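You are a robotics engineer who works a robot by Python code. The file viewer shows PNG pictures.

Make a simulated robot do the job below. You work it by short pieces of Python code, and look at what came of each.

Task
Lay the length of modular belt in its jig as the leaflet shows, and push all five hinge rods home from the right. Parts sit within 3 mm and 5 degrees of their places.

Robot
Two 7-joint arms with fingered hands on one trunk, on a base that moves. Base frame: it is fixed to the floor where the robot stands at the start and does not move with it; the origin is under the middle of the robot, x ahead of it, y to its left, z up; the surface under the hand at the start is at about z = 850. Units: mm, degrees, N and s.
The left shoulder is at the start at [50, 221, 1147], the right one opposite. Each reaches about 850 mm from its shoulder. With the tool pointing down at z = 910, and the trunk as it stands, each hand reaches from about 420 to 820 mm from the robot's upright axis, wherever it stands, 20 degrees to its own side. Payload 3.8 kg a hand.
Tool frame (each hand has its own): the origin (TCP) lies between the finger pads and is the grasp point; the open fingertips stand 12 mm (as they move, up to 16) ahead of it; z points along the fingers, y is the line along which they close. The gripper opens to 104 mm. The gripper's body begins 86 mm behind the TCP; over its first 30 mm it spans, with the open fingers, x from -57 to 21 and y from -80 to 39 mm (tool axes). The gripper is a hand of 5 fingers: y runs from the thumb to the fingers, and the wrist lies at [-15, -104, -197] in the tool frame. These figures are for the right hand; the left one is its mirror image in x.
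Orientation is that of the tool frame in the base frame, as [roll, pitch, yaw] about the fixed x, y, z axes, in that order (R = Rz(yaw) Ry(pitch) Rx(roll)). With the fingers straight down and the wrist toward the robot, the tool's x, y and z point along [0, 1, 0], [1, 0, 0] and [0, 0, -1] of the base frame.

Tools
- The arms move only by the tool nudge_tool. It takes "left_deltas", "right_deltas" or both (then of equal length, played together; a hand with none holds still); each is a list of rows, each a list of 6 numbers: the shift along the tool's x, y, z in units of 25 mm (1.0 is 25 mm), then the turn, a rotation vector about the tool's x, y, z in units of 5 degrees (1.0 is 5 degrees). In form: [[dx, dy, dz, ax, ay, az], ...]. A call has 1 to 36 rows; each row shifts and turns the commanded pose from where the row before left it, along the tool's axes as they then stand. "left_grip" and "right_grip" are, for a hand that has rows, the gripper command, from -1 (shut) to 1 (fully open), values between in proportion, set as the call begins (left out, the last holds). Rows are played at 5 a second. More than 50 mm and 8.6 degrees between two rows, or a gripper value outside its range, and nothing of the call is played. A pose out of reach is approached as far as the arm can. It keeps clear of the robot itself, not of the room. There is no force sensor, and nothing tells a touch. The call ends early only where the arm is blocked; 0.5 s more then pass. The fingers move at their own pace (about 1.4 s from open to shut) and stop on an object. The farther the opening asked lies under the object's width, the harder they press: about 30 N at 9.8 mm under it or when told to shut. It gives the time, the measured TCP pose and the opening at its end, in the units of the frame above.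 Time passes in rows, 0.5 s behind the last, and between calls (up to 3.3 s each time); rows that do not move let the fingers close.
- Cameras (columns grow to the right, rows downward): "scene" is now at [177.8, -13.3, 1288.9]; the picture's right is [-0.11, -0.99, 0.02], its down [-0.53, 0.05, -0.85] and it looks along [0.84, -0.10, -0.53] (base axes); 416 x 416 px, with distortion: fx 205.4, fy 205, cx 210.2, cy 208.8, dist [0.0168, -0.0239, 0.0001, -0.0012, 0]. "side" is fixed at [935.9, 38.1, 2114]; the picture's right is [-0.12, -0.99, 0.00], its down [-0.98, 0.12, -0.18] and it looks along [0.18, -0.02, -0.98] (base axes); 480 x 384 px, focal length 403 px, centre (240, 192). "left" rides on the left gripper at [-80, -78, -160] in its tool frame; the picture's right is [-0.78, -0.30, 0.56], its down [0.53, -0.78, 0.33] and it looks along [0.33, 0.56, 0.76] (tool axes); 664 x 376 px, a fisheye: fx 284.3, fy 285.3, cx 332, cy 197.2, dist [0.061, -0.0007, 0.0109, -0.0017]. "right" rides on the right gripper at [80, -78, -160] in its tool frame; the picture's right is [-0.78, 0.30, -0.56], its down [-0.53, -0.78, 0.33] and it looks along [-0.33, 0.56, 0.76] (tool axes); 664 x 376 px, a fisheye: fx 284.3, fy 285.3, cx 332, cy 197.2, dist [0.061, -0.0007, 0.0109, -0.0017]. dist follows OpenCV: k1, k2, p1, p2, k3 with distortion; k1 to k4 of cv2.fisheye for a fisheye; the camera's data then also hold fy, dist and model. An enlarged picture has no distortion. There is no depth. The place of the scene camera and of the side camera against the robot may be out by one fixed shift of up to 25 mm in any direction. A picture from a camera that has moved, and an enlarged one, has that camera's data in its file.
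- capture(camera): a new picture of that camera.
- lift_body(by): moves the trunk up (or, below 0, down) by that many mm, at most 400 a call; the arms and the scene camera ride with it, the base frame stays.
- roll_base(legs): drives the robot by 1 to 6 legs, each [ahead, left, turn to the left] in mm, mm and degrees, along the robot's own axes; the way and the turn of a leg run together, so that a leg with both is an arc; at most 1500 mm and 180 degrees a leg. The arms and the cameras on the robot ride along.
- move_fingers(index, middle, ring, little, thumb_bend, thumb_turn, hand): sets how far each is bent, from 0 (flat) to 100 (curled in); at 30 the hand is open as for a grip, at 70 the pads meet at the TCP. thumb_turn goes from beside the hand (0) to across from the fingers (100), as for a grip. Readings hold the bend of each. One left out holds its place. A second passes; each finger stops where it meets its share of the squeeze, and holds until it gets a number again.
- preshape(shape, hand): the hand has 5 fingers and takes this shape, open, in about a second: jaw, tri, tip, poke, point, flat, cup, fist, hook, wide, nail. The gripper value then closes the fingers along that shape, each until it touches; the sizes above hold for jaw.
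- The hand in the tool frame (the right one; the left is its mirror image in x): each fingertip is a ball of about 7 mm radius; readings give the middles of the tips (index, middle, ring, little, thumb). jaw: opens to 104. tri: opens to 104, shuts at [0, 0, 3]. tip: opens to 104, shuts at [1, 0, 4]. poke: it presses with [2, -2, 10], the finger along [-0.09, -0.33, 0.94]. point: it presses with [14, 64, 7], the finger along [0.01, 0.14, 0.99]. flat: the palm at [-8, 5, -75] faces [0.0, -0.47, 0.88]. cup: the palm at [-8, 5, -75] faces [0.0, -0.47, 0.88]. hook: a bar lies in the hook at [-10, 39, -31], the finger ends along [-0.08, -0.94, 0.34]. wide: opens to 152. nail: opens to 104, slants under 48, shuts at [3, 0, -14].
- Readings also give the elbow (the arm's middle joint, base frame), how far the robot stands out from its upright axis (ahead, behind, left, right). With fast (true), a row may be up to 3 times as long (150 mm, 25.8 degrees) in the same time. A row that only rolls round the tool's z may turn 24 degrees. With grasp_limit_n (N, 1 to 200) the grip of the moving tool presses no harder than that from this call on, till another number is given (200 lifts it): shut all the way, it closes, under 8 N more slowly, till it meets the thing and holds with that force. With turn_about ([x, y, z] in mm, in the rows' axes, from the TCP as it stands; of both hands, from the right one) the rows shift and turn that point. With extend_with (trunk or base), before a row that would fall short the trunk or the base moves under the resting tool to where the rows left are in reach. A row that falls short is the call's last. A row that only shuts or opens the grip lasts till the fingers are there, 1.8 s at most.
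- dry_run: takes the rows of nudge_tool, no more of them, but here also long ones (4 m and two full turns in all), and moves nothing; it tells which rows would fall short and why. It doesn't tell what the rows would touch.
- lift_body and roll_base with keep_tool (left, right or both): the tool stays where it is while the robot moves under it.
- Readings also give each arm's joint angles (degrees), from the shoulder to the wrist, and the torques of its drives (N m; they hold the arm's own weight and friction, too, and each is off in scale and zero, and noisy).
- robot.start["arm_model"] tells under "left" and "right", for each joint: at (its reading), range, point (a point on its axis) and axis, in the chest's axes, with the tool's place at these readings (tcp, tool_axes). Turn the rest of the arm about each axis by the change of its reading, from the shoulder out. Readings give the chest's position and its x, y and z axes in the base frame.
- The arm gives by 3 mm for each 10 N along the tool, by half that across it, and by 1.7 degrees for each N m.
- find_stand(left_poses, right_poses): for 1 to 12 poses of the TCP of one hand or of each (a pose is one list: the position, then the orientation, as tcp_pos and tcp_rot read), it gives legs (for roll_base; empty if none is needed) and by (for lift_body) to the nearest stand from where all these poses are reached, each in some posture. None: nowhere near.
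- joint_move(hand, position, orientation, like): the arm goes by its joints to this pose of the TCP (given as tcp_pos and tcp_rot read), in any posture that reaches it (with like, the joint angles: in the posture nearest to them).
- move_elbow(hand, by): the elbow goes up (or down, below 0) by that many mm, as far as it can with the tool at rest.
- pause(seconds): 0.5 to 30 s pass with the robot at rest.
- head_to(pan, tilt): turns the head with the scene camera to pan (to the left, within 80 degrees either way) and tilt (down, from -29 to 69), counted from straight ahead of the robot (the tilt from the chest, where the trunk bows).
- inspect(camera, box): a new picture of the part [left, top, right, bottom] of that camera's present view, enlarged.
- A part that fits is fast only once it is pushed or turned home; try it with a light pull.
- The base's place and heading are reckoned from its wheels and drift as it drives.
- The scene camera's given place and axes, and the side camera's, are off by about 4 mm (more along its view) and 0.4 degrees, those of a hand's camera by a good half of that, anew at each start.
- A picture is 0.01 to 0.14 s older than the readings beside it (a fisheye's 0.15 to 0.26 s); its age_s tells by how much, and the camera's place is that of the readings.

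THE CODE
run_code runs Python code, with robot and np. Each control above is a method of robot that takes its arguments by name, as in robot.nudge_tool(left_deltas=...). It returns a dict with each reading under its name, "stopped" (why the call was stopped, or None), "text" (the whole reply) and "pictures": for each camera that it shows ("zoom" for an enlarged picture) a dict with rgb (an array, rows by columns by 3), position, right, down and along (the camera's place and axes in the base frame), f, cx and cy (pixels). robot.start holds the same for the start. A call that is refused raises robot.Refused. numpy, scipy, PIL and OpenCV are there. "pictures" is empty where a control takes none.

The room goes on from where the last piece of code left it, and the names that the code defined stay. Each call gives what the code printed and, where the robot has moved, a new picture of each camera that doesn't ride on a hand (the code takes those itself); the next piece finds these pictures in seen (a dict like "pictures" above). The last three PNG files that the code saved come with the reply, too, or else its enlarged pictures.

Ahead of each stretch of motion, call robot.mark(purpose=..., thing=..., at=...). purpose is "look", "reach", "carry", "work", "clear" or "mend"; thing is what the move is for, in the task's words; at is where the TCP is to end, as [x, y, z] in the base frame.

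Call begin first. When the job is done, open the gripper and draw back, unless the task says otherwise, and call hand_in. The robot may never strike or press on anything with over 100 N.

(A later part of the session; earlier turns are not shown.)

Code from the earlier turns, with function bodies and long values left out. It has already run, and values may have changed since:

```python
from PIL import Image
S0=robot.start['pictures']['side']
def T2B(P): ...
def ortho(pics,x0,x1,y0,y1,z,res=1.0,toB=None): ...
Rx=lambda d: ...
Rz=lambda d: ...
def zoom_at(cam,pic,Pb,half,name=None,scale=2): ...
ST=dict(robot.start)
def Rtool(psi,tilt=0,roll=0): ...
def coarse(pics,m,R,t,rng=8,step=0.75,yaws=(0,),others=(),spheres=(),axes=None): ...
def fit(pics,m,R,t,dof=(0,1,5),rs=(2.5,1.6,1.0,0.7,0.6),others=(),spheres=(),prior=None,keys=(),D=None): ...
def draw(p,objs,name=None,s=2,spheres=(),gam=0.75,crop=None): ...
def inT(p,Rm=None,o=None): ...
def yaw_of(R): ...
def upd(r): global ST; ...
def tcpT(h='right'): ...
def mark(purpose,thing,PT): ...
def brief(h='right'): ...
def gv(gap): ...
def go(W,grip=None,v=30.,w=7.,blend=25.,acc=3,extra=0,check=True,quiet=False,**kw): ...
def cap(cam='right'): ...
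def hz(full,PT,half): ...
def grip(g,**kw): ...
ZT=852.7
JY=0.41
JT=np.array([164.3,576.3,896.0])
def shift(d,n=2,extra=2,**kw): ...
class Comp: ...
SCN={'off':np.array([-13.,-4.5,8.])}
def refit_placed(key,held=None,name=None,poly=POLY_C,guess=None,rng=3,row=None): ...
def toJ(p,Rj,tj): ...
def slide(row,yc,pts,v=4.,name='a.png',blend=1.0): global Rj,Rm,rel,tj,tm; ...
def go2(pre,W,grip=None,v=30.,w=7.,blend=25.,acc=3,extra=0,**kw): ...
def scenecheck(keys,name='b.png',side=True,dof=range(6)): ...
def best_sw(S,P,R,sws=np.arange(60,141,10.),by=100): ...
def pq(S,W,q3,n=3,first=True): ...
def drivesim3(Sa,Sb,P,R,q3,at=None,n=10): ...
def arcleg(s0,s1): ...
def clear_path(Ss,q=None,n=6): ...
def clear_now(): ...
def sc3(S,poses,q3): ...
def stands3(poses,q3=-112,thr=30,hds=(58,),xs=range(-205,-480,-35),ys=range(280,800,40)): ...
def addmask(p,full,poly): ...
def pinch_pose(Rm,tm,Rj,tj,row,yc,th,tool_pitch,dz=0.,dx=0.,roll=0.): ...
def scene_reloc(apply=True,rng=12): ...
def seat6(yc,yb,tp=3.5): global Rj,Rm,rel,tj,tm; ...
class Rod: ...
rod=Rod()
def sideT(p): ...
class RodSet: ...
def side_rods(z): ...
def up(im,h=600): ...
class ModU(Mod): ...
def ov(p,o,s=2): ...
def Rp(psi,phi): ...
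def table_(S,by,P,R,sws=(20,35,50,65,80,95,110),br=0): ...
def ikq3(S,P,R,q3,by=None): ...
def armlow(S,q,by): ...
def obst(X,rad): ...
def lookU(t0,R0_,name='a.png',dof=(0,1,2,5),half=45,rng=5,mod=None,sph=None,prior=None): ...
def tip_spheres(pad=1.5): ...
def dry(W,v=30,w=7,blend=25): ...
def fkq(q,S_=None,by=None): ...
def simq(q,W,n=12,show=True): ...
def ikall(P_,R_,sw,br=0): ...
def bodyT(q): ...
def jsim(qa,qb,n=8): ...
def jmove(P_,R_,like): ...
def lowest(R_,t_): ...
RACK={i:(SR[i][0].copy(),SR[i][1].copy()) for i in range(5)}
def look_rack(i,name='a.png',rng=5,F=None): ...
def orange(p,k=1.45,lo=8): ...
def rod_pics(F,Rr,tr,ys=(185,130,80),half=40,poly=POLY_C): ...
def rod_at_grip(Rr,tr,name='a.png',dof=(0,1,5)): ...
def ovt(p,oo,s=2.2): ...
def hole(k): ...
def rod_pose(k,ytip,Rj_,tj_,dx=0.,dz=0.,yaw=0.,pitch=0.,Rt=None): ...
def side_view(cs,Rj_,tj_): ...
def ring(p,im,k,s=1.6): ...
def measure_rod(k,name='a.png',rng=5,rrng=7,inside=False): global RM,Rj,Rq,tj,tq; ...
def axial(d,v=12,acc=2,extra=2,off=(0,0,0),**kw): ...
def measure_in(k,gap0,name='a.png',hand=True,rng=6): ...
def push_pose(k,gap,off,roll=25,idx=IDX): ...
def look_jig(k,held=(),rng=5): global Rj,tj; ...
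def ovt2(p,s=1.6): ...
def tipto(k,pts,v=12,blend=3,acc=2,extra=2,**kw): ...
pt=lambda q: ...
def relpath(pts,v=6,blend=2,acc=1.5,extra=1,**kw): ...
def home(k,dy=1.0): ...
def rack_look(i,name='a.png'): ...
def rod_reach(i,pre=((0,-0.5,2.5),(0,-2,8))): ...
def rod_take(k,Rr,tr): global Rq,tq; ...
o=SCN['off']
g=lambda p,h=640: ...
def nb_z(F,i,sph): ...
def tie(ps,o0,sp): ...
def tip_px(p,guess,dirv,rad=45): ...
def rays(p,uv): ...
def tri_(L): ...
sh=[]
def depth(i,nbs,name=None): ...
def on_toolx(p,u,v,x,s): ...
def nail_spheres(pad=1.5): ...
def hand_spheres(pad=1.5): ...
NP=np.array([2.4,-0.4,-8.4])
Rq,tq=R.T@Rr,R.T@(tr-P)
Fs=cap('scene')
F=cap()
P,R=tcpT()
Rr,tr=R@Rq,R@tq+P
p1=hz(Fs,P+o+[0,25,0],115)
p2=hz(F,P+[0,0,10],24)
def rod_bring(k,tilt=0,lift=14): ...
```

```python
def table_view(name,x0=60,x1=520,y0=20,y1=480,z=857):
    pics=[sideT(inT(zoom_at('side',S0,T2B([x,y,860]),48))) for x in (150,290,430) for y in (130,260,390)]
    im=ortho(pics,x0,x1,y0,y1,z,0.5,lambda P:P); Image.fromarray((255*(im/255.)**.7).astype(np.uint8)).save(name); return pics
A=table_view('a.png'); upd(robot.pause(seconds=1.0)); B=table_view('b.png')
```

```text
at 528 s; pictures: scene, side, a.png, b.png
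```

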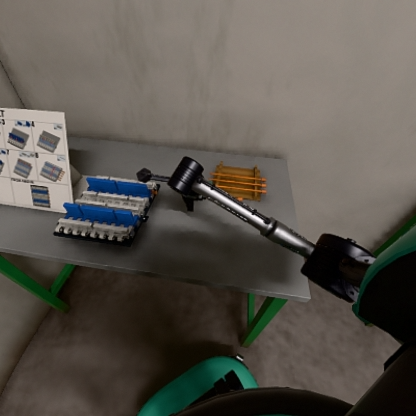

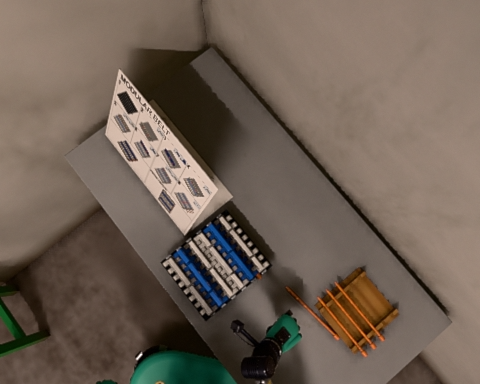

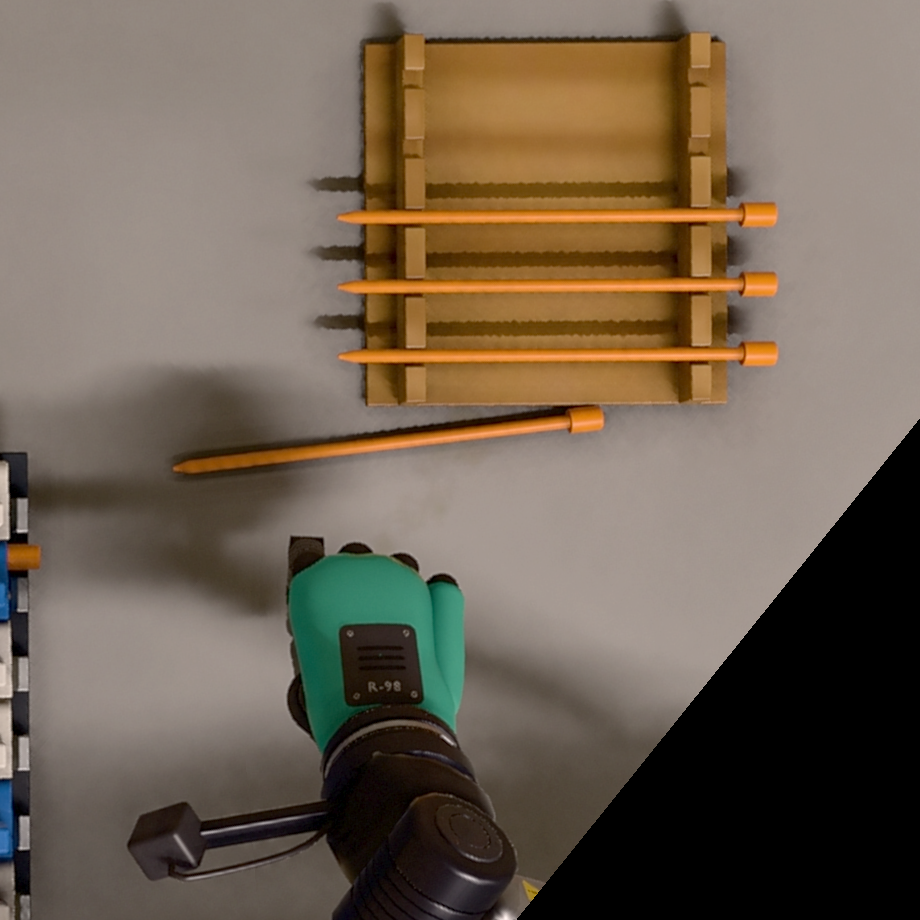

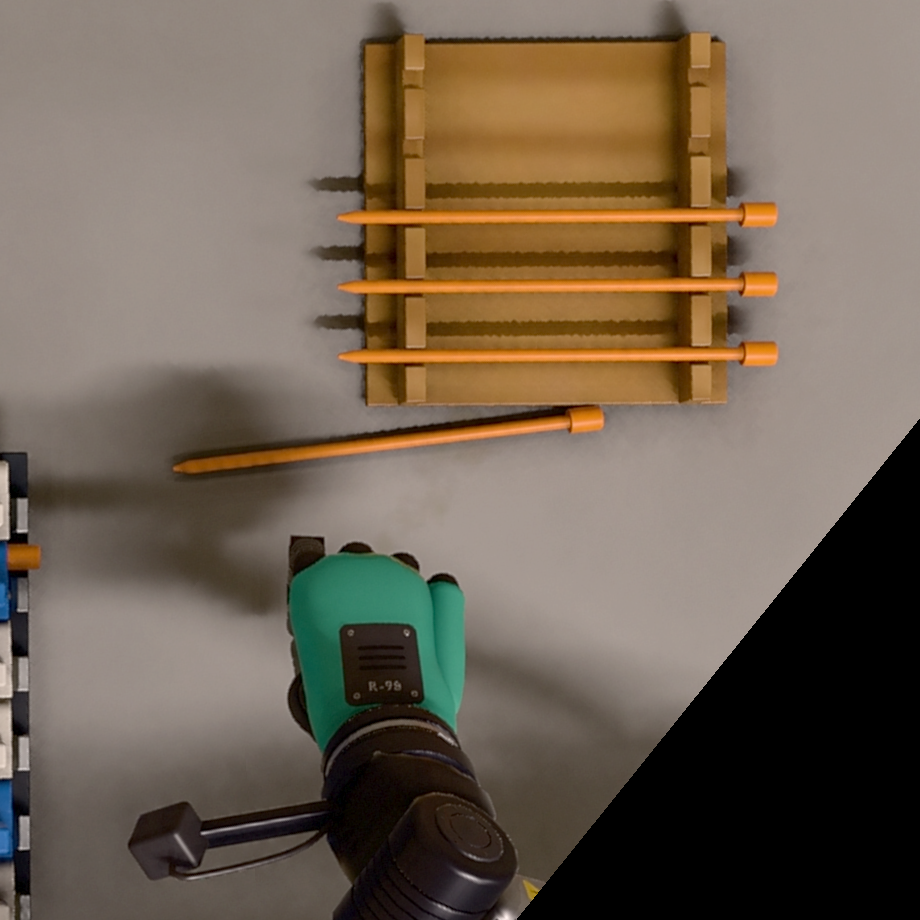

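```python
PIT=-np.degrees((5.8-2.95)/190.)
def table_rod(R0_,t0_,name='a.png',ys=(185,130,80,0),rng=7,useside=False):
    F=cap(); sph=hand_spheres(2.5); po=[orange(hz(F,t0_+R0_@[0,y,0],42)) for y in ys]
    R1,t1=coarse(po,rod,R0_,t0_,rng=rng,step=.7,yaws=np.arange(-2,2.1,1),spheres=sph,axes=np.array([[1.,0,0],[0,.7,0]]))
    R1,t1,info=fit(po,rod,R1,t1,dof=(0,1,5),rs=(3,2,1.4,1,.7,.5),spheres=sph,prior=(.02,.02,.02,.02,.02,.02)); print('rod',t1.round(2),'yaw',round(yaw_of(R1),2),'tip',(t1+R1@[0,198.3,0]).round(1),info)
    if name: Image.fromarray(np.hstack([up(draw(p,[(rod,R1,t1)],None,1.3,spheres=sph),480) for p in po])).save(name)
    return R1,t1
pS=[orange(p,lo=15) for p in B]
Ra,ta=coarse(pS,rod,Rz(7)@Rx(PIT),np.array([310,196,ZT+5.8]),rng=4,step=.7,yaws=(-1,0,1)); Ra,ta,inf=fit(pS,rod,Ra,ta,dof=(0,1,5),rs=(2,1.4,1,.7)); print(ta.round(1),yaw_of(Ra),inf)
Rr,tr=table_rod(Ra,ta-[1,0,0])
```

```text
[309.2 195.7 858.5] 6.711345363328184 {'n': 1680, 'used': 1680, 'med': 0.219, 'inl': 0.67}
rod [306.34 195.27 858.5 ] yaw 6.72 tip [283.1 392.2 855.5] {'n': 152, 'used': 152, 'med': 0.137, 'inl': 1.0}
at 528 s; pictures: a.png
```

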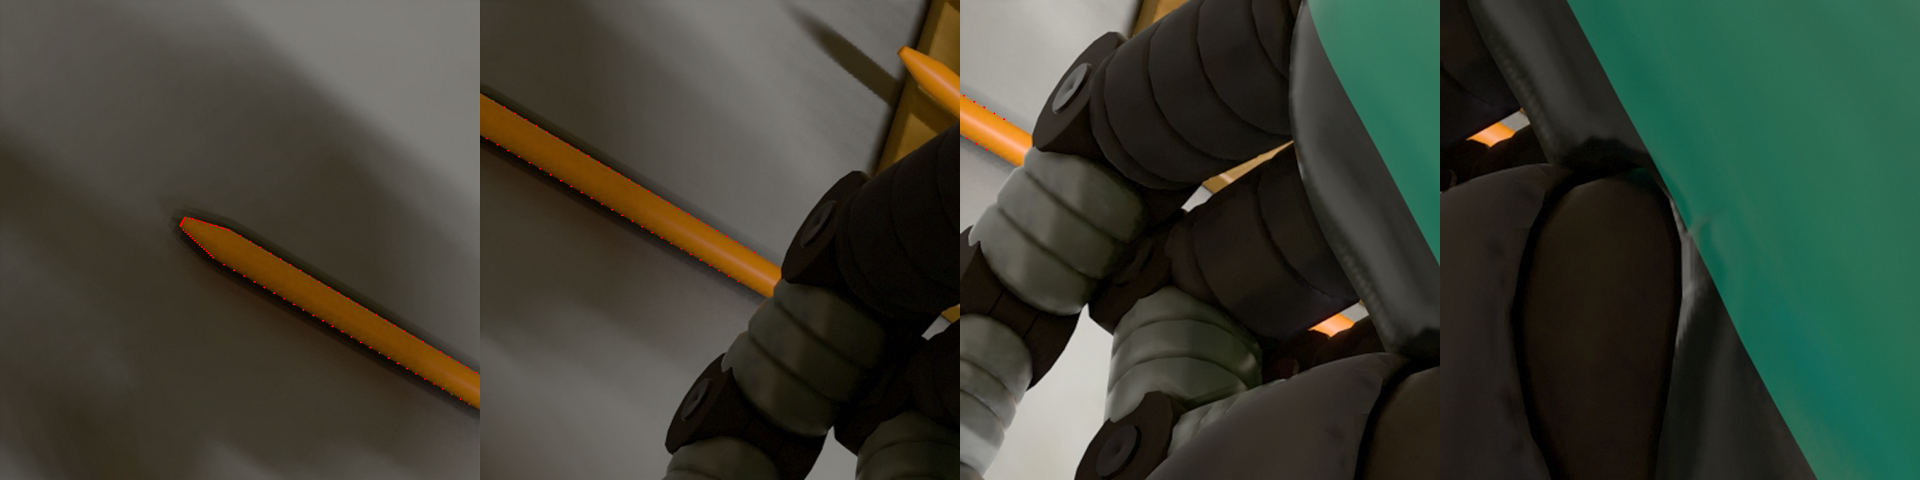

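```python
brief(); print(ST['right_fingertips'],ST['right_bend'])
for c in ('scene','side','right'):
    p=robot.capture(camera=c)['pictures'][c]
    Image.fromarray(p['rgb']).resize((p['rgb'].shape[1]*2,p['rgb'].shape[0]*2),Image.BICUBIC).save('v_%s.png'%c)
```

```text
t 527.6 tcpT [203.2 333.3 897.9] ypr [ 0.4  0.4 -0. ] gap 0.1 q [25.8, 27.8, -30.0, 101.9, 1.7, -93.8, 66.2] elbT [  -9.   17. 1022.]
[[4.9, 3.0, -13.8], [-9.0, -3.1, -56.8], [-24.8, -5.3, -64.1], [-36.8, -5.9, -68.9], [3.3, -7.5, -15.9]] [77.0, 100.0, 100.0, 100.0, 50.0, 100.0]
at 528 s; pictures: v_scene.png, v_side.png, v_right.png
```

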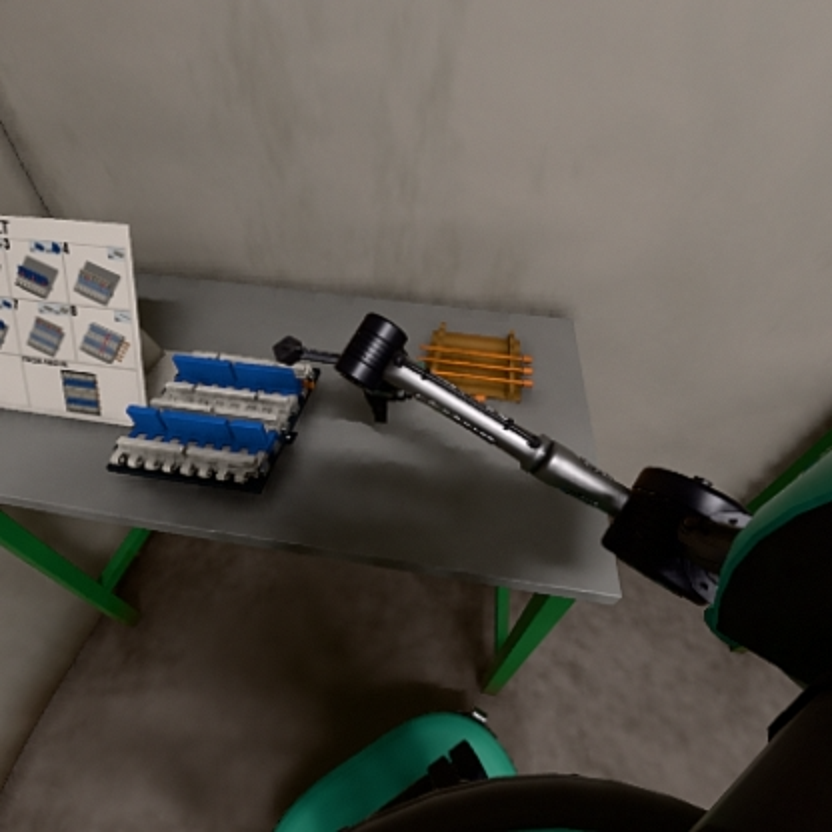

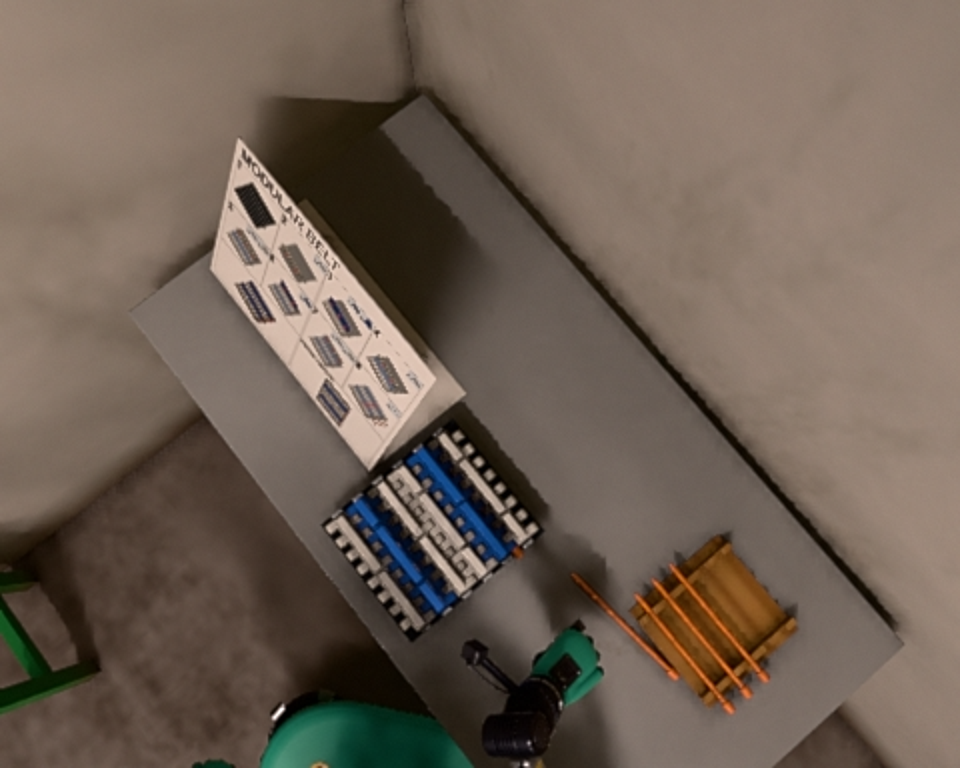

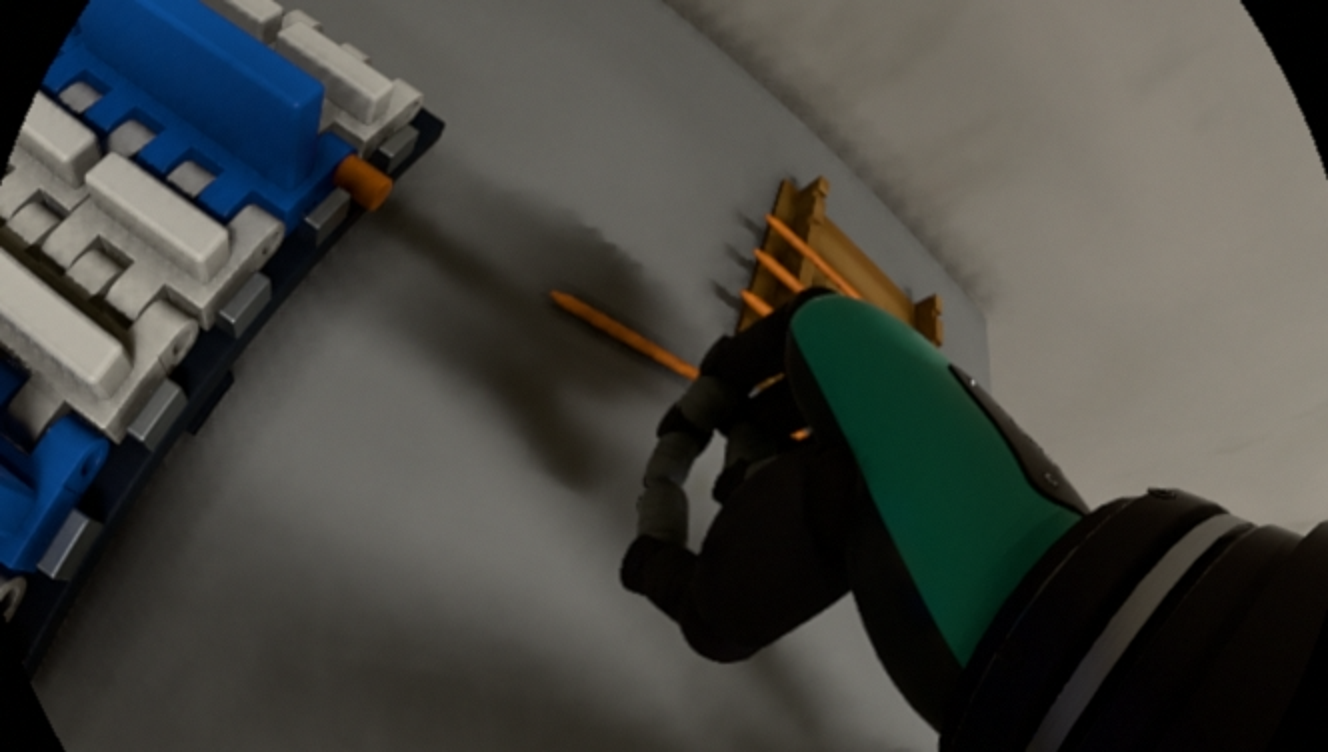

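```python
F=cap(); P,R=tcpT()
im=hz(F,P+R@[3,0,-18],32)['rgb']
Fs=cap('scene'); im2=hz(Fs,P+R@[3,0,-18]+SCN['off'],45)['rgb']
g=lambda a,gm=.45:(255*(a/255.)**gm).astype(np.uint8)
Image.fromarray(np.hstack([up(g(im),800),up(g(im2),800)])).save('a.png')
print(Rr,tr,NP)
print(ST.keys())
```

```text
[[ 0.99 -0.12 -0.  ]
 [ 0.12  0.99  0.01]
 [ 0.   -0.01  1.  ]] [306.34 195.27 858.5 ] [ 2.4 -0.4 -8.4]
dict_keys(['stopped', 'text', 'time_s', 'left_tcp_pos', 'left_tcp_rot', 'left_finger_gap', 'left_shape', 'left_bend', 'left_fingertips', 'left_joint angles', 'left_joint torques', 'left_elbow', 'right_tcp_pos', 'right_tcp_rot', 'right_finger_gap', 'right_shape', 'right_bend', 'right_fingertips', 'right_joint angles', 'right_joint torques', 'right_elbow', 'trunk travel left (down, up)', 'robot x, y, heading', 'stands out', 'chest position', 'chest axes', 'head pan, tilt', 'pictures', 'arm_model', "left joints allow a turn about the tool's z of", "right joints allow a turn about the tool's z of"])
at 528 s; pictures: a.png
```

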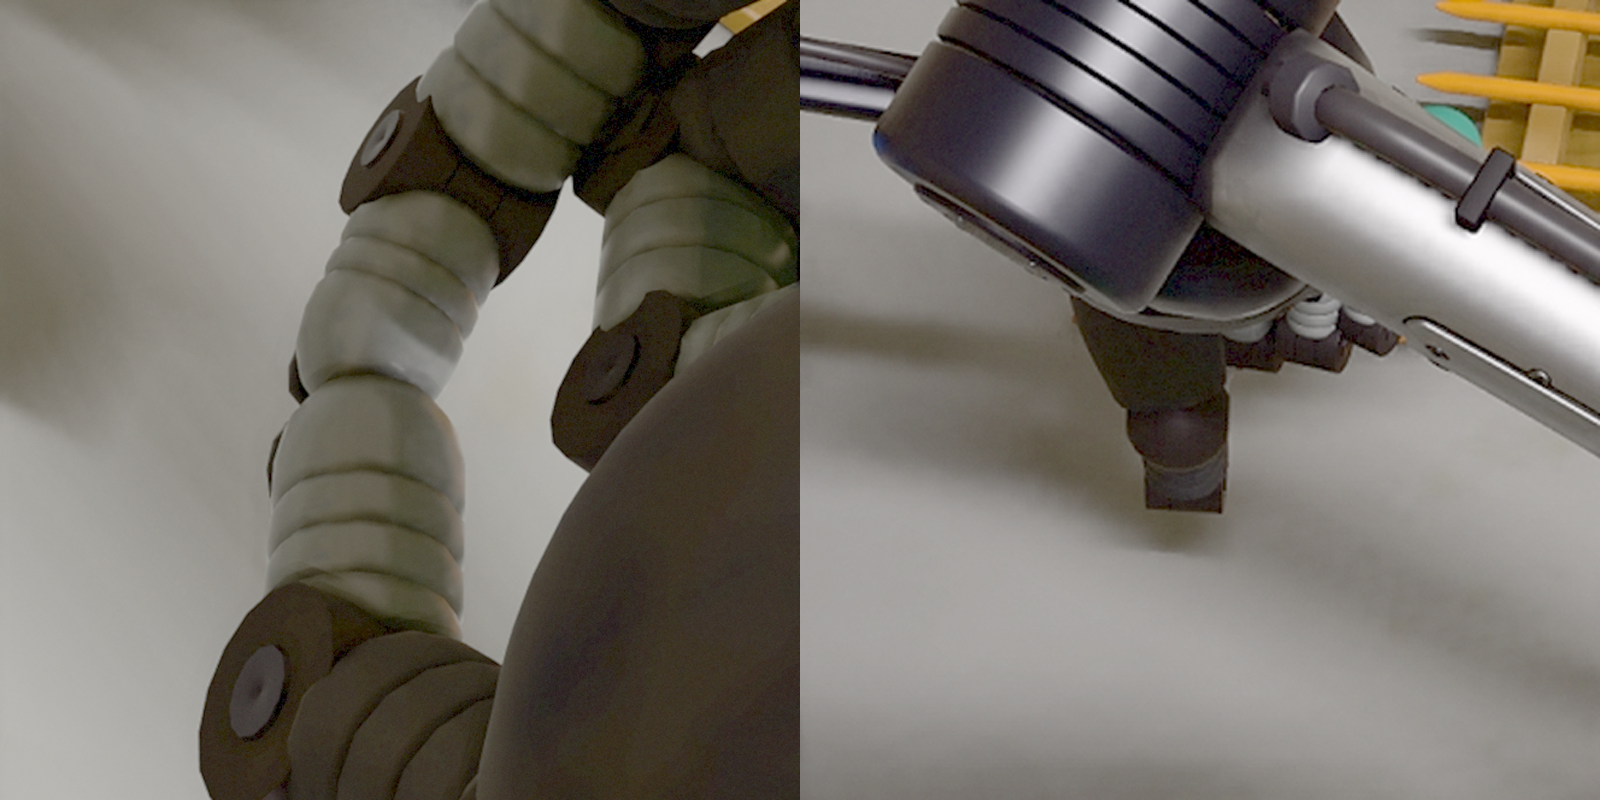

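```python
psi=yaw_of(Rr); Rt=Rtool(psi); pt=tr+Rr@[0,158,0]; Pg=pt-Rt@np.array([3.2,-1.0,0]); Pg[2]=861
print(psi,pt,Pg)
simq(np.array(ST['right_joint angles']),[(Pg,Rt),(Pg-[0,0,16],Rt),(np.array([203,402,846.]),Rtool(0.4)),(np.array([203,316,846.]),Rtool(0.4))])
mark('mend','hinge rod that fell on the table',Pg-[0,0,15])
P,R=tcpT()
go([(Pg+[-14,-4,14],Rt),(Pg,Rt)],grip=gv(16),v=22,w=5,blend=14,acc=2.2,extra=2)
print(ST['right_fingertips'],ST['right_bend'],ST['right_joint torques'])
Rr,tr=table_rod(Rr,tr,ys=(190,165,120,70),rng=3)
P,R=tcpT(); a=R.T@Rr[:,1]; b=R.T@(tr-P); b=b-a*(b[0]-3.2)/a[0]; print('rod in tool',b.round(2),np.degrees(a[1:]).round(2))
```

```text
6.721177387974397 [287.85 352.16 856.13] [289.21 349.1  861.  ]
   [289. 349. 861.] [ 34.  26. -30.  80.   6. -75.  56.] E [  12.   43. 1041.] max step 2 min|q6| 75 max q2 28
   [289. 349. 845.] [ 34.  26. -31.  78.   6. -73.  57.] E [   9.   45. 1039.] max step 0 min|q6| 73 max q2 26
   [203. 402. 846.] [ 32.  17. -36.  83.  -5. -86.  70.] E [ -20.   80. 1020.] max step 1 min|q6| 74 max q2 25
   [203. 316. 846.] [ 20.  29. -30.  99.  -0. -86.  69.] E [ -25.   -4. 1014.] max step 2 min|q6| 86 max q2 29
t 529.7 tcpT [291.  350.  862.5] ypr [ 6.6 -0.3  0.1] gap 16.3 q [34.0, 26.0, -29.5, 79.5, 5.6, -75.4, 56.0] elbT [  11.   45. 1041.]
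[[3.0, 16.5, -14.2], [-9.6, -3.7, -47.3], [-25.1, -7.2, -55.0], [-36.0, -8.4, -62.4], [2.5, -16.8, -14.9]] [73.0, 93.0, 95.0, 96.0, 50.0, 100.0] [11.55, 0.61, 3.71, 4.53, -0.81, 0.25, 0.06]
rod [306.82 196.68 858.5 ] yaw 6.58 tip [284.1 393.7 855.5] {'n': 170, 'used': 168, 'med': 0.073, 'inl': 0.99}
rod in tool [ 3.2  -1.85  6.39] [0.03 0.93]
at 530 s; pictures: scene, side, a.png
```

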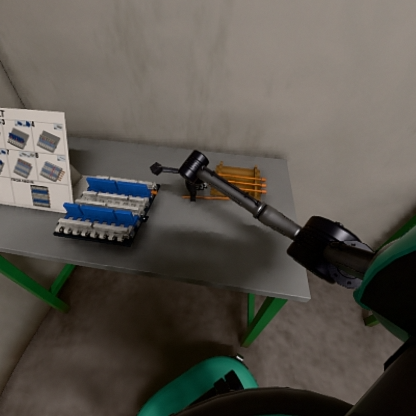

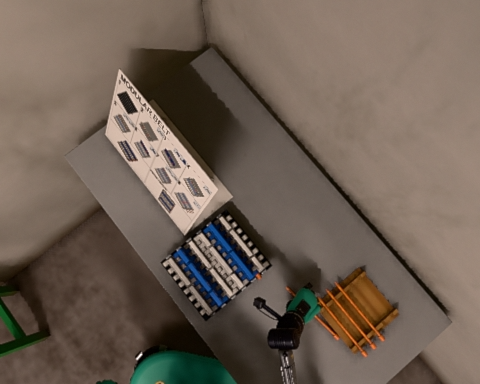

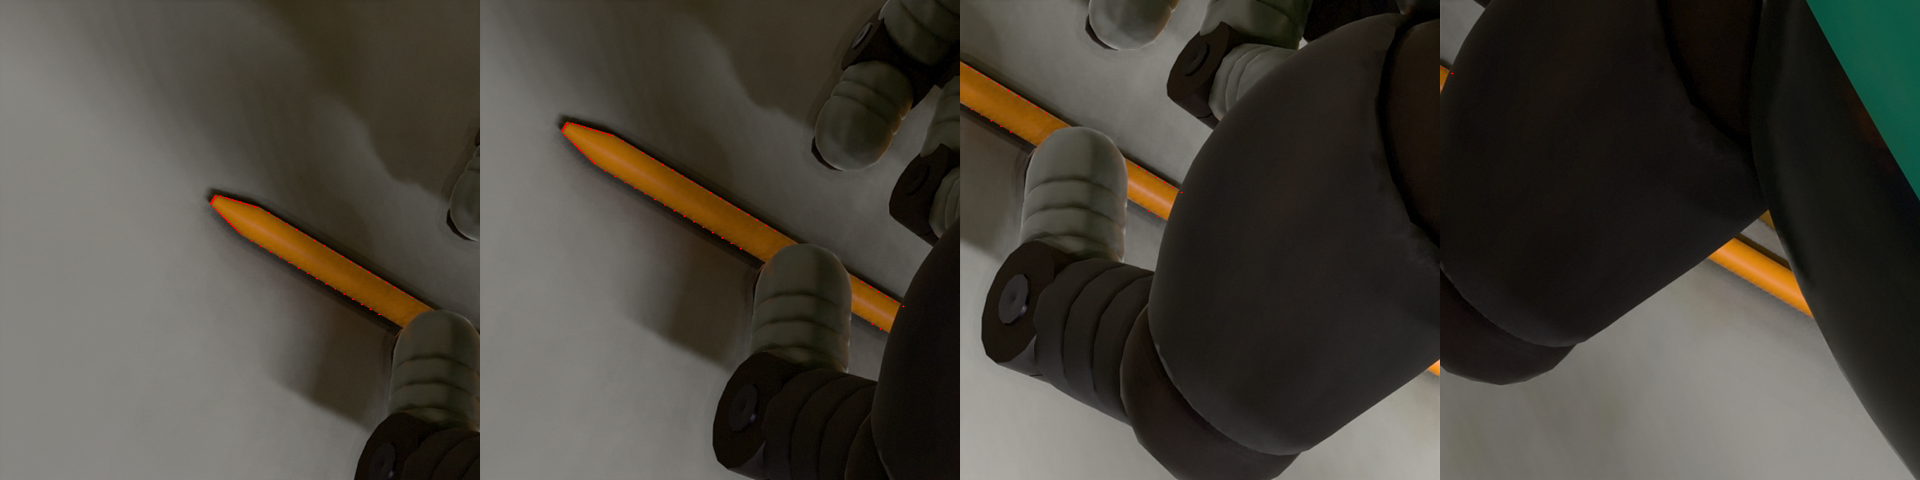

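```python
P,R=tcpT(); d=R@np.array([0,-1.7,0])+[0,0,-16.7]
go([(P+R@np.array([0,-1.7,0])+[0,0,-6],R),(P+d,R)],v=6,blend=2,acc=2,extra=2)
print(ST['right_fingertips'],ST['right_bend'],ST['right_joint torques'],'FK',fkq(np.array(ST['right_joint angles']))[0].round(1))
Rr,tr=table_rod(Rr,tr,ys=(190,165,120),rng=3,name=None)
P,R=tcpT(); a=R.T@Rr[:,1]; b=R.T@(tr-P); b=b-a*(b[0]-3.2)/a[0]; print('rod in tool',b.round(2),np.degrees(a[1:]).round(2))
F=cap(); Fs=cap('scene')
Image.fromarray(np.hstack([up(g(hz(F,P+R@[3,0,-10],26)['rgb']),800),up(g(hz(Fs,P+R@[3,0,-10]+SCN['off'],45)['rgb']),800)])).save('a.png')
```

```text
t 531.2 tcpT [288.5 350.  845.8] ypr [ 6.6 -0.2 -0. ] gap 16.3 q [33.3, 25.2, -30.0, 77.7, 4.6, -73.2, 56.8] elbT [   7.   47. 1040.]
[[3.0, 16.5, -14.2], [-9.6, -3.7, -47.3], [-25.1, -7.2, -55.0], [-36.0, -8.4, -62.4], [2.5, -16.8, -14.9]] [73.0, 93.0, 95.0, 96.0, 50.0, 100.0] [11.31, 0.74, 3.59, 4.78, -0.78, 0.17, 0.04] FK [288.2 351.  844.8]
rod [306.05 195.78 858.5 ] yaw 6.59 tip [283.3 392.7 855.5] {'n': 210, 'used': 208, 'med': 0.085, 'inl': 0.9}
rod in tool [  3.2   -0.21 -10.29] [0.03 0.85]
at 531 s; pictures: scene, side, a.png
```

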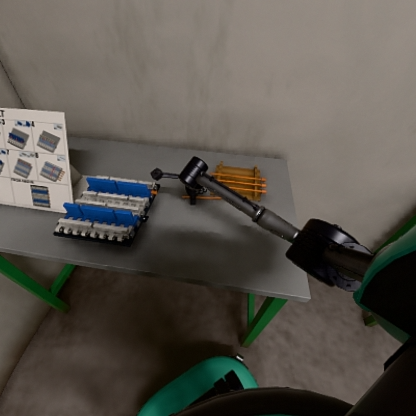

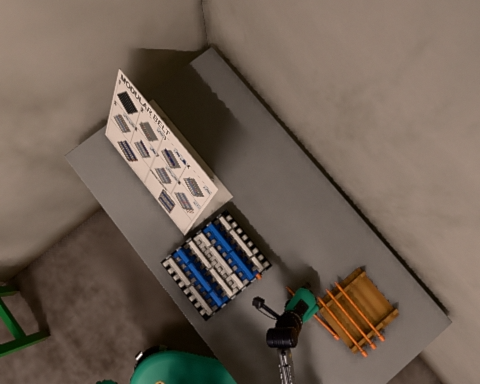

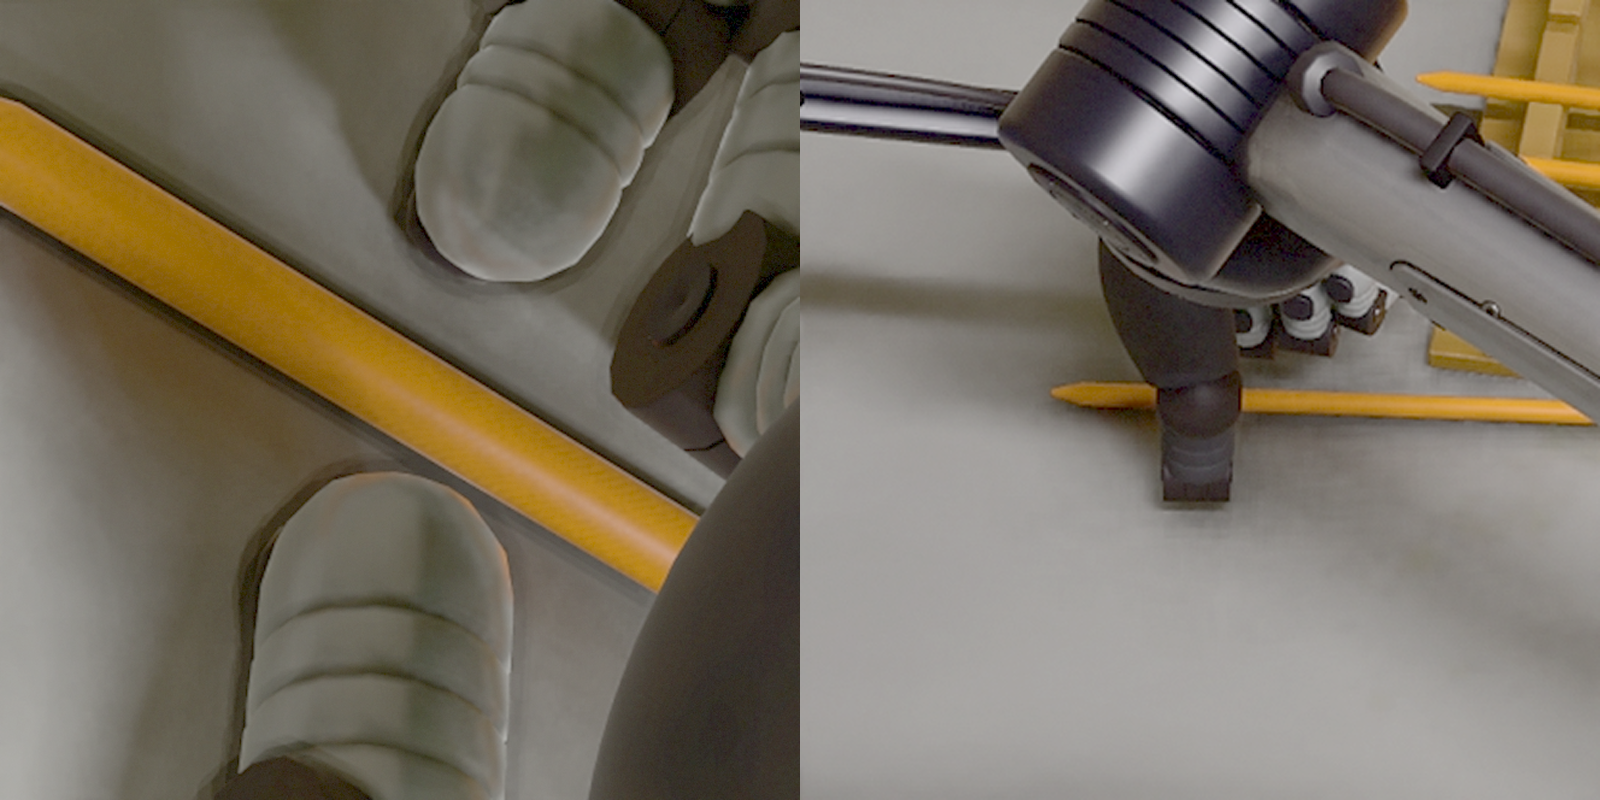

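```python
shift([0,0,-2.2],n=1,extra=2)
print(ST['right_fingertips'],ST['right_bend'],ST['right_joint torques'],'FK',fkq(np.array(ST['right_joint angles']))[0].round(1))
Rr,tr=table_rod(Rr,tr,ys=(190,165,120),rng=2,name=None)
P,R=tcpT(); a=R.T@Rr[:,1]; b=R.T@(tr-P); b=b-a*(b[0]-3.2)/a[0]; print('rod in tool',b.round(2),np.degrees(a[1:]).round(2))
F=cap(); Fs=cap('scene')
Image.fromarray(np.hstack([up(g(hz(F,P+R@[3,0,-10],26)['rgb']),800),up(g(hz(Fs,P+R@[3,0,-10]+SCN['off'],45)['rgb']),800)])).save('a.png')
```

```text
t 531.9 tcpT [289.7 351.3 843.3] ypr [ 6.7 -0.3  0. ] gap 16.4 q [33.3, 25.1, -30.0, 77.3, 4.5, -72.9, 56.9] elbT [   7.   47. 1040.]
[[3.0, 16.5, -14.2], [-9.6, -3.7, -47.3], [-25.1, -7.2, -55.0], [-36.0, -8.4, -62.4], [2.5, -16.8, -14.9]] [73.0, 93.0, 95.0, 96.0, 50.0, 100.0] [10.44, 1.02, 3.54, 4.69, -0.64, 0.16, 0.02] FK [288.8 350.6 842.9]
rod [308.21 196.99 858.5 ] yaw 6.96 tip [284.2 393.8 855.5] {'n': 221, 'used': 214, 'med': 0.128, 'inl': 0.92}
rod in tool [  3.2   -0.32 -12.79] [-0.28  0.88]
at 532 s; pictures: scene, side, a.png
```

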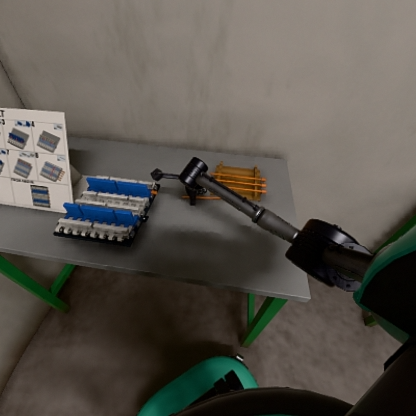

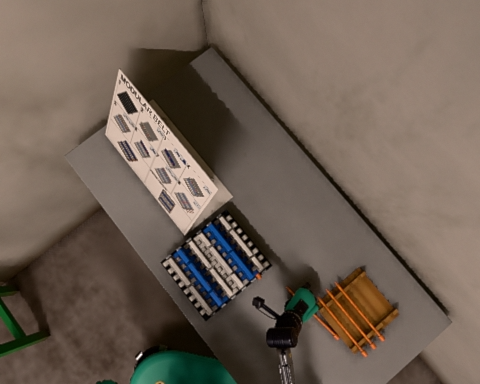

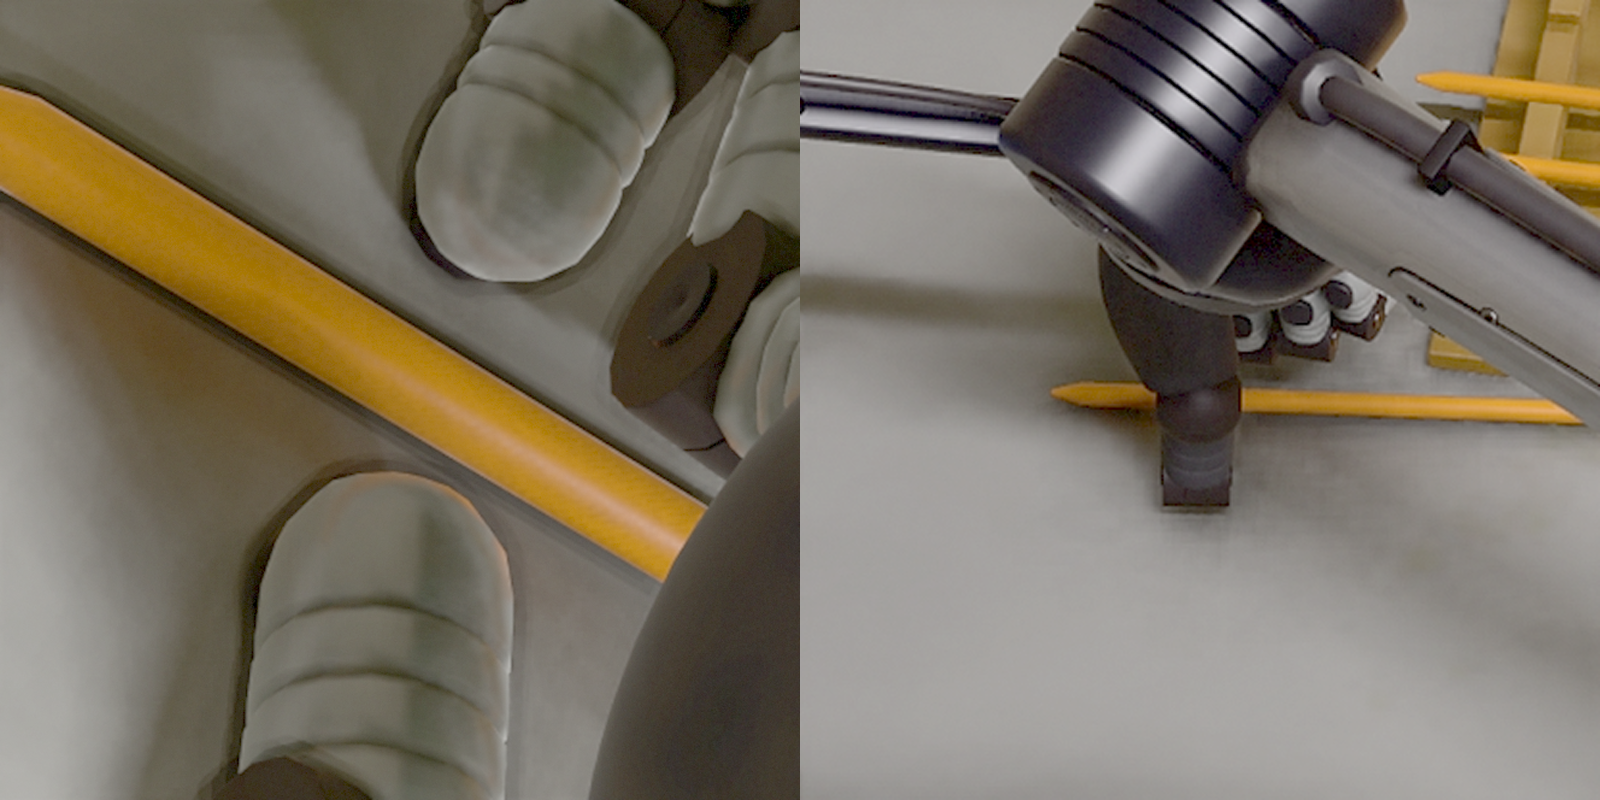

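```python
shift([0,0,-1.3],n=1,extra=2)
print(ST['right_fingertips'],ST['right_bend'],ST['right_joint torques'],'FK',fkq(np.array(ST['right_joint angles']))[0].round(1))
Rr,tr=table_rod(Rr,tr,ys=(190,165,120),rng=2,name=None)
P,R=tcpT(); a=R.T@Rr[:,1]; b=R.T@(tr-P); b=b-a*(b[0]-3.2)/a[0]; print('rod in tool',b.round(2),np.degrees(a[1:]).round(2))
F=cap(); Fs=cap('scene')
Image.fromarray(np.hstack([up(g(hz(F,P+R@[3,0,-10],26)['rgb']),800),up(g(hz(Fs,P+R@[3,0,-10]+SCN['off'],45)['rgb']),800)])).save('a.png')
```

```text
t 532.8 tcpT [288.  349.3 843. ] ypr [ 6.6 -0.3  0.1] gap 16.4 q [33.1, 25.2, -30.0, 77.5, 4.4, -72.9, 57.0] elbT [   9.   47. 1040.]
[[2.8, 15.2, -13.5], [-9.6, -3.7, -47.3], [-25.1, -7.2, -55.0], [-36.0, -8.4, -62.4], [2.5, -16.8, -14.9]] [73.0, 93.0, 95.0, 96.0, 50.0, 100.0] [9.95, 0.59, 3.12, 3.89, -0.48, 0.02, 0.0] FK [288.1 349.7 842.6]
rod [306.89 195.7  858.5 ] yaw 6.83 tip [283.3 392.6 855.5] {'n': 219, 'used': 214, 'med': 0.128, 'inl': 0.95}
rod in tool [  3.2    0.51 -13.13] [-0.26  0.97]
at 533 s; pictures: scene, side, a.png
```

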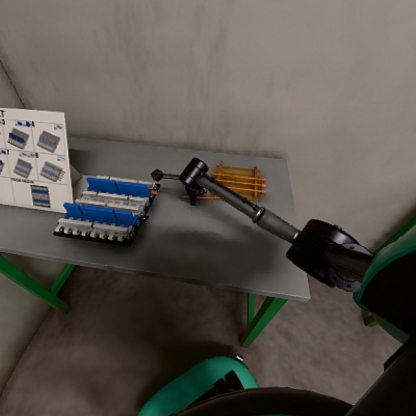

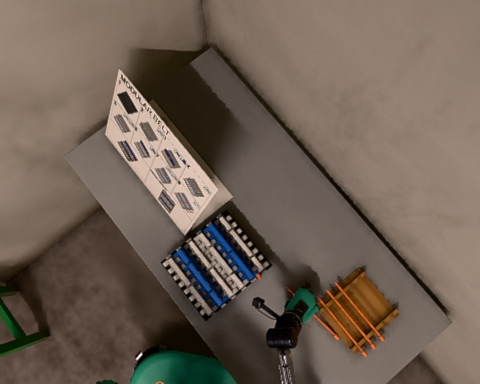

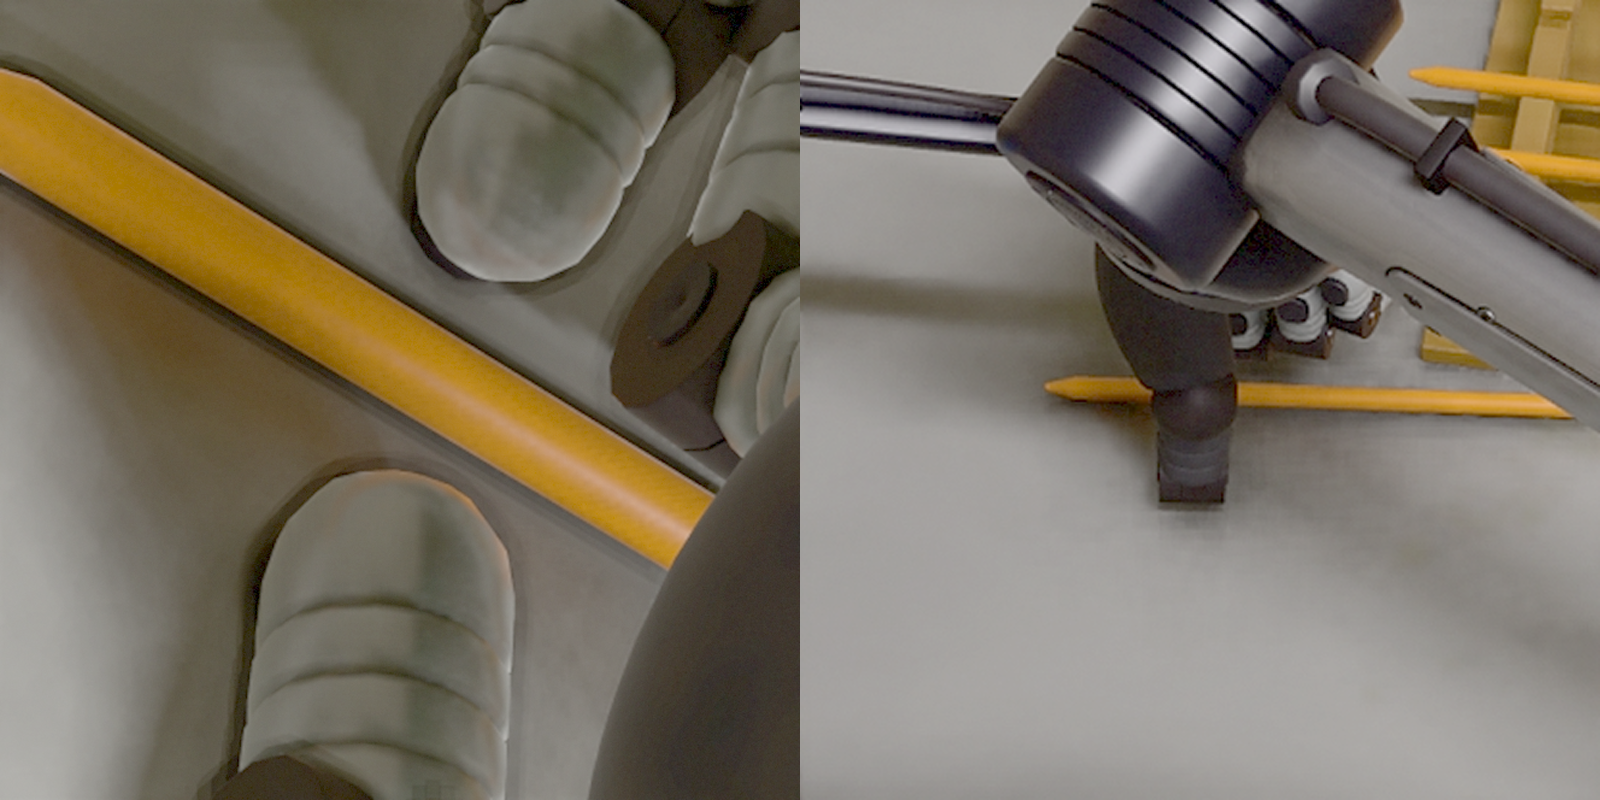

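```python
def tipview(c=(3,0,-10),half=26,h=640,gm=.5):
    F=cap(); P,R=tcpT(); return up(g(hz(F,P+R@np.array(c,float),half)['rgb'],gm),h)
i0=tipview()
grip(-1,grasp_limit_n=5); brief(); print(ST['right_joint torques'])
i1=tipview()
R1,t1=table_rod(Rr,tr,ys=(190,165,120),rng=2,name=None)
P,R=tcpT(); a=R.T@R1[:,1]; b=R.T@(t1-P); b=b-a*(b[0]-3.2)/a[0]; print('rod in tool',b.round(2),np.degrees(a[1:]).round(2))
i2=tipview()
Image.fromarray(np.hstack([i0,i1,i2])).save('a.png')
```

```text
gap 6.2 [[4.0, 8.9, -14.7], [-7.3, -4.0, -47.3]] [2.5, -11.0, -14.5] [75.0, 93.0, 95.0, 96.0, 50.0, 100.0] t 533.5
t 533.5 tcpT [288.6 349.4 843.3] ypr [ 6.6 -0.4  0.1] gap 6.2 q [33.1, 25.2, -30.0, 77.5, 4.4, -72.9, 57.0] elbT [   9.   47. 1040.]
[9.21, 0.51, 2.85, 3.79, -0.25, 0.03, 0.01]
rod [305.58 195.59 858.5 ] yaw 6.5 tip [283.1 392.6 855.5] {'n': 172, 'used': 165, 'med': 0.08, 'inl': 0.84}
rod in tool [  3.2   -0.4  -12.79] [0.05 1.01]
at 534 s; pictures: scene, side, a.png
```

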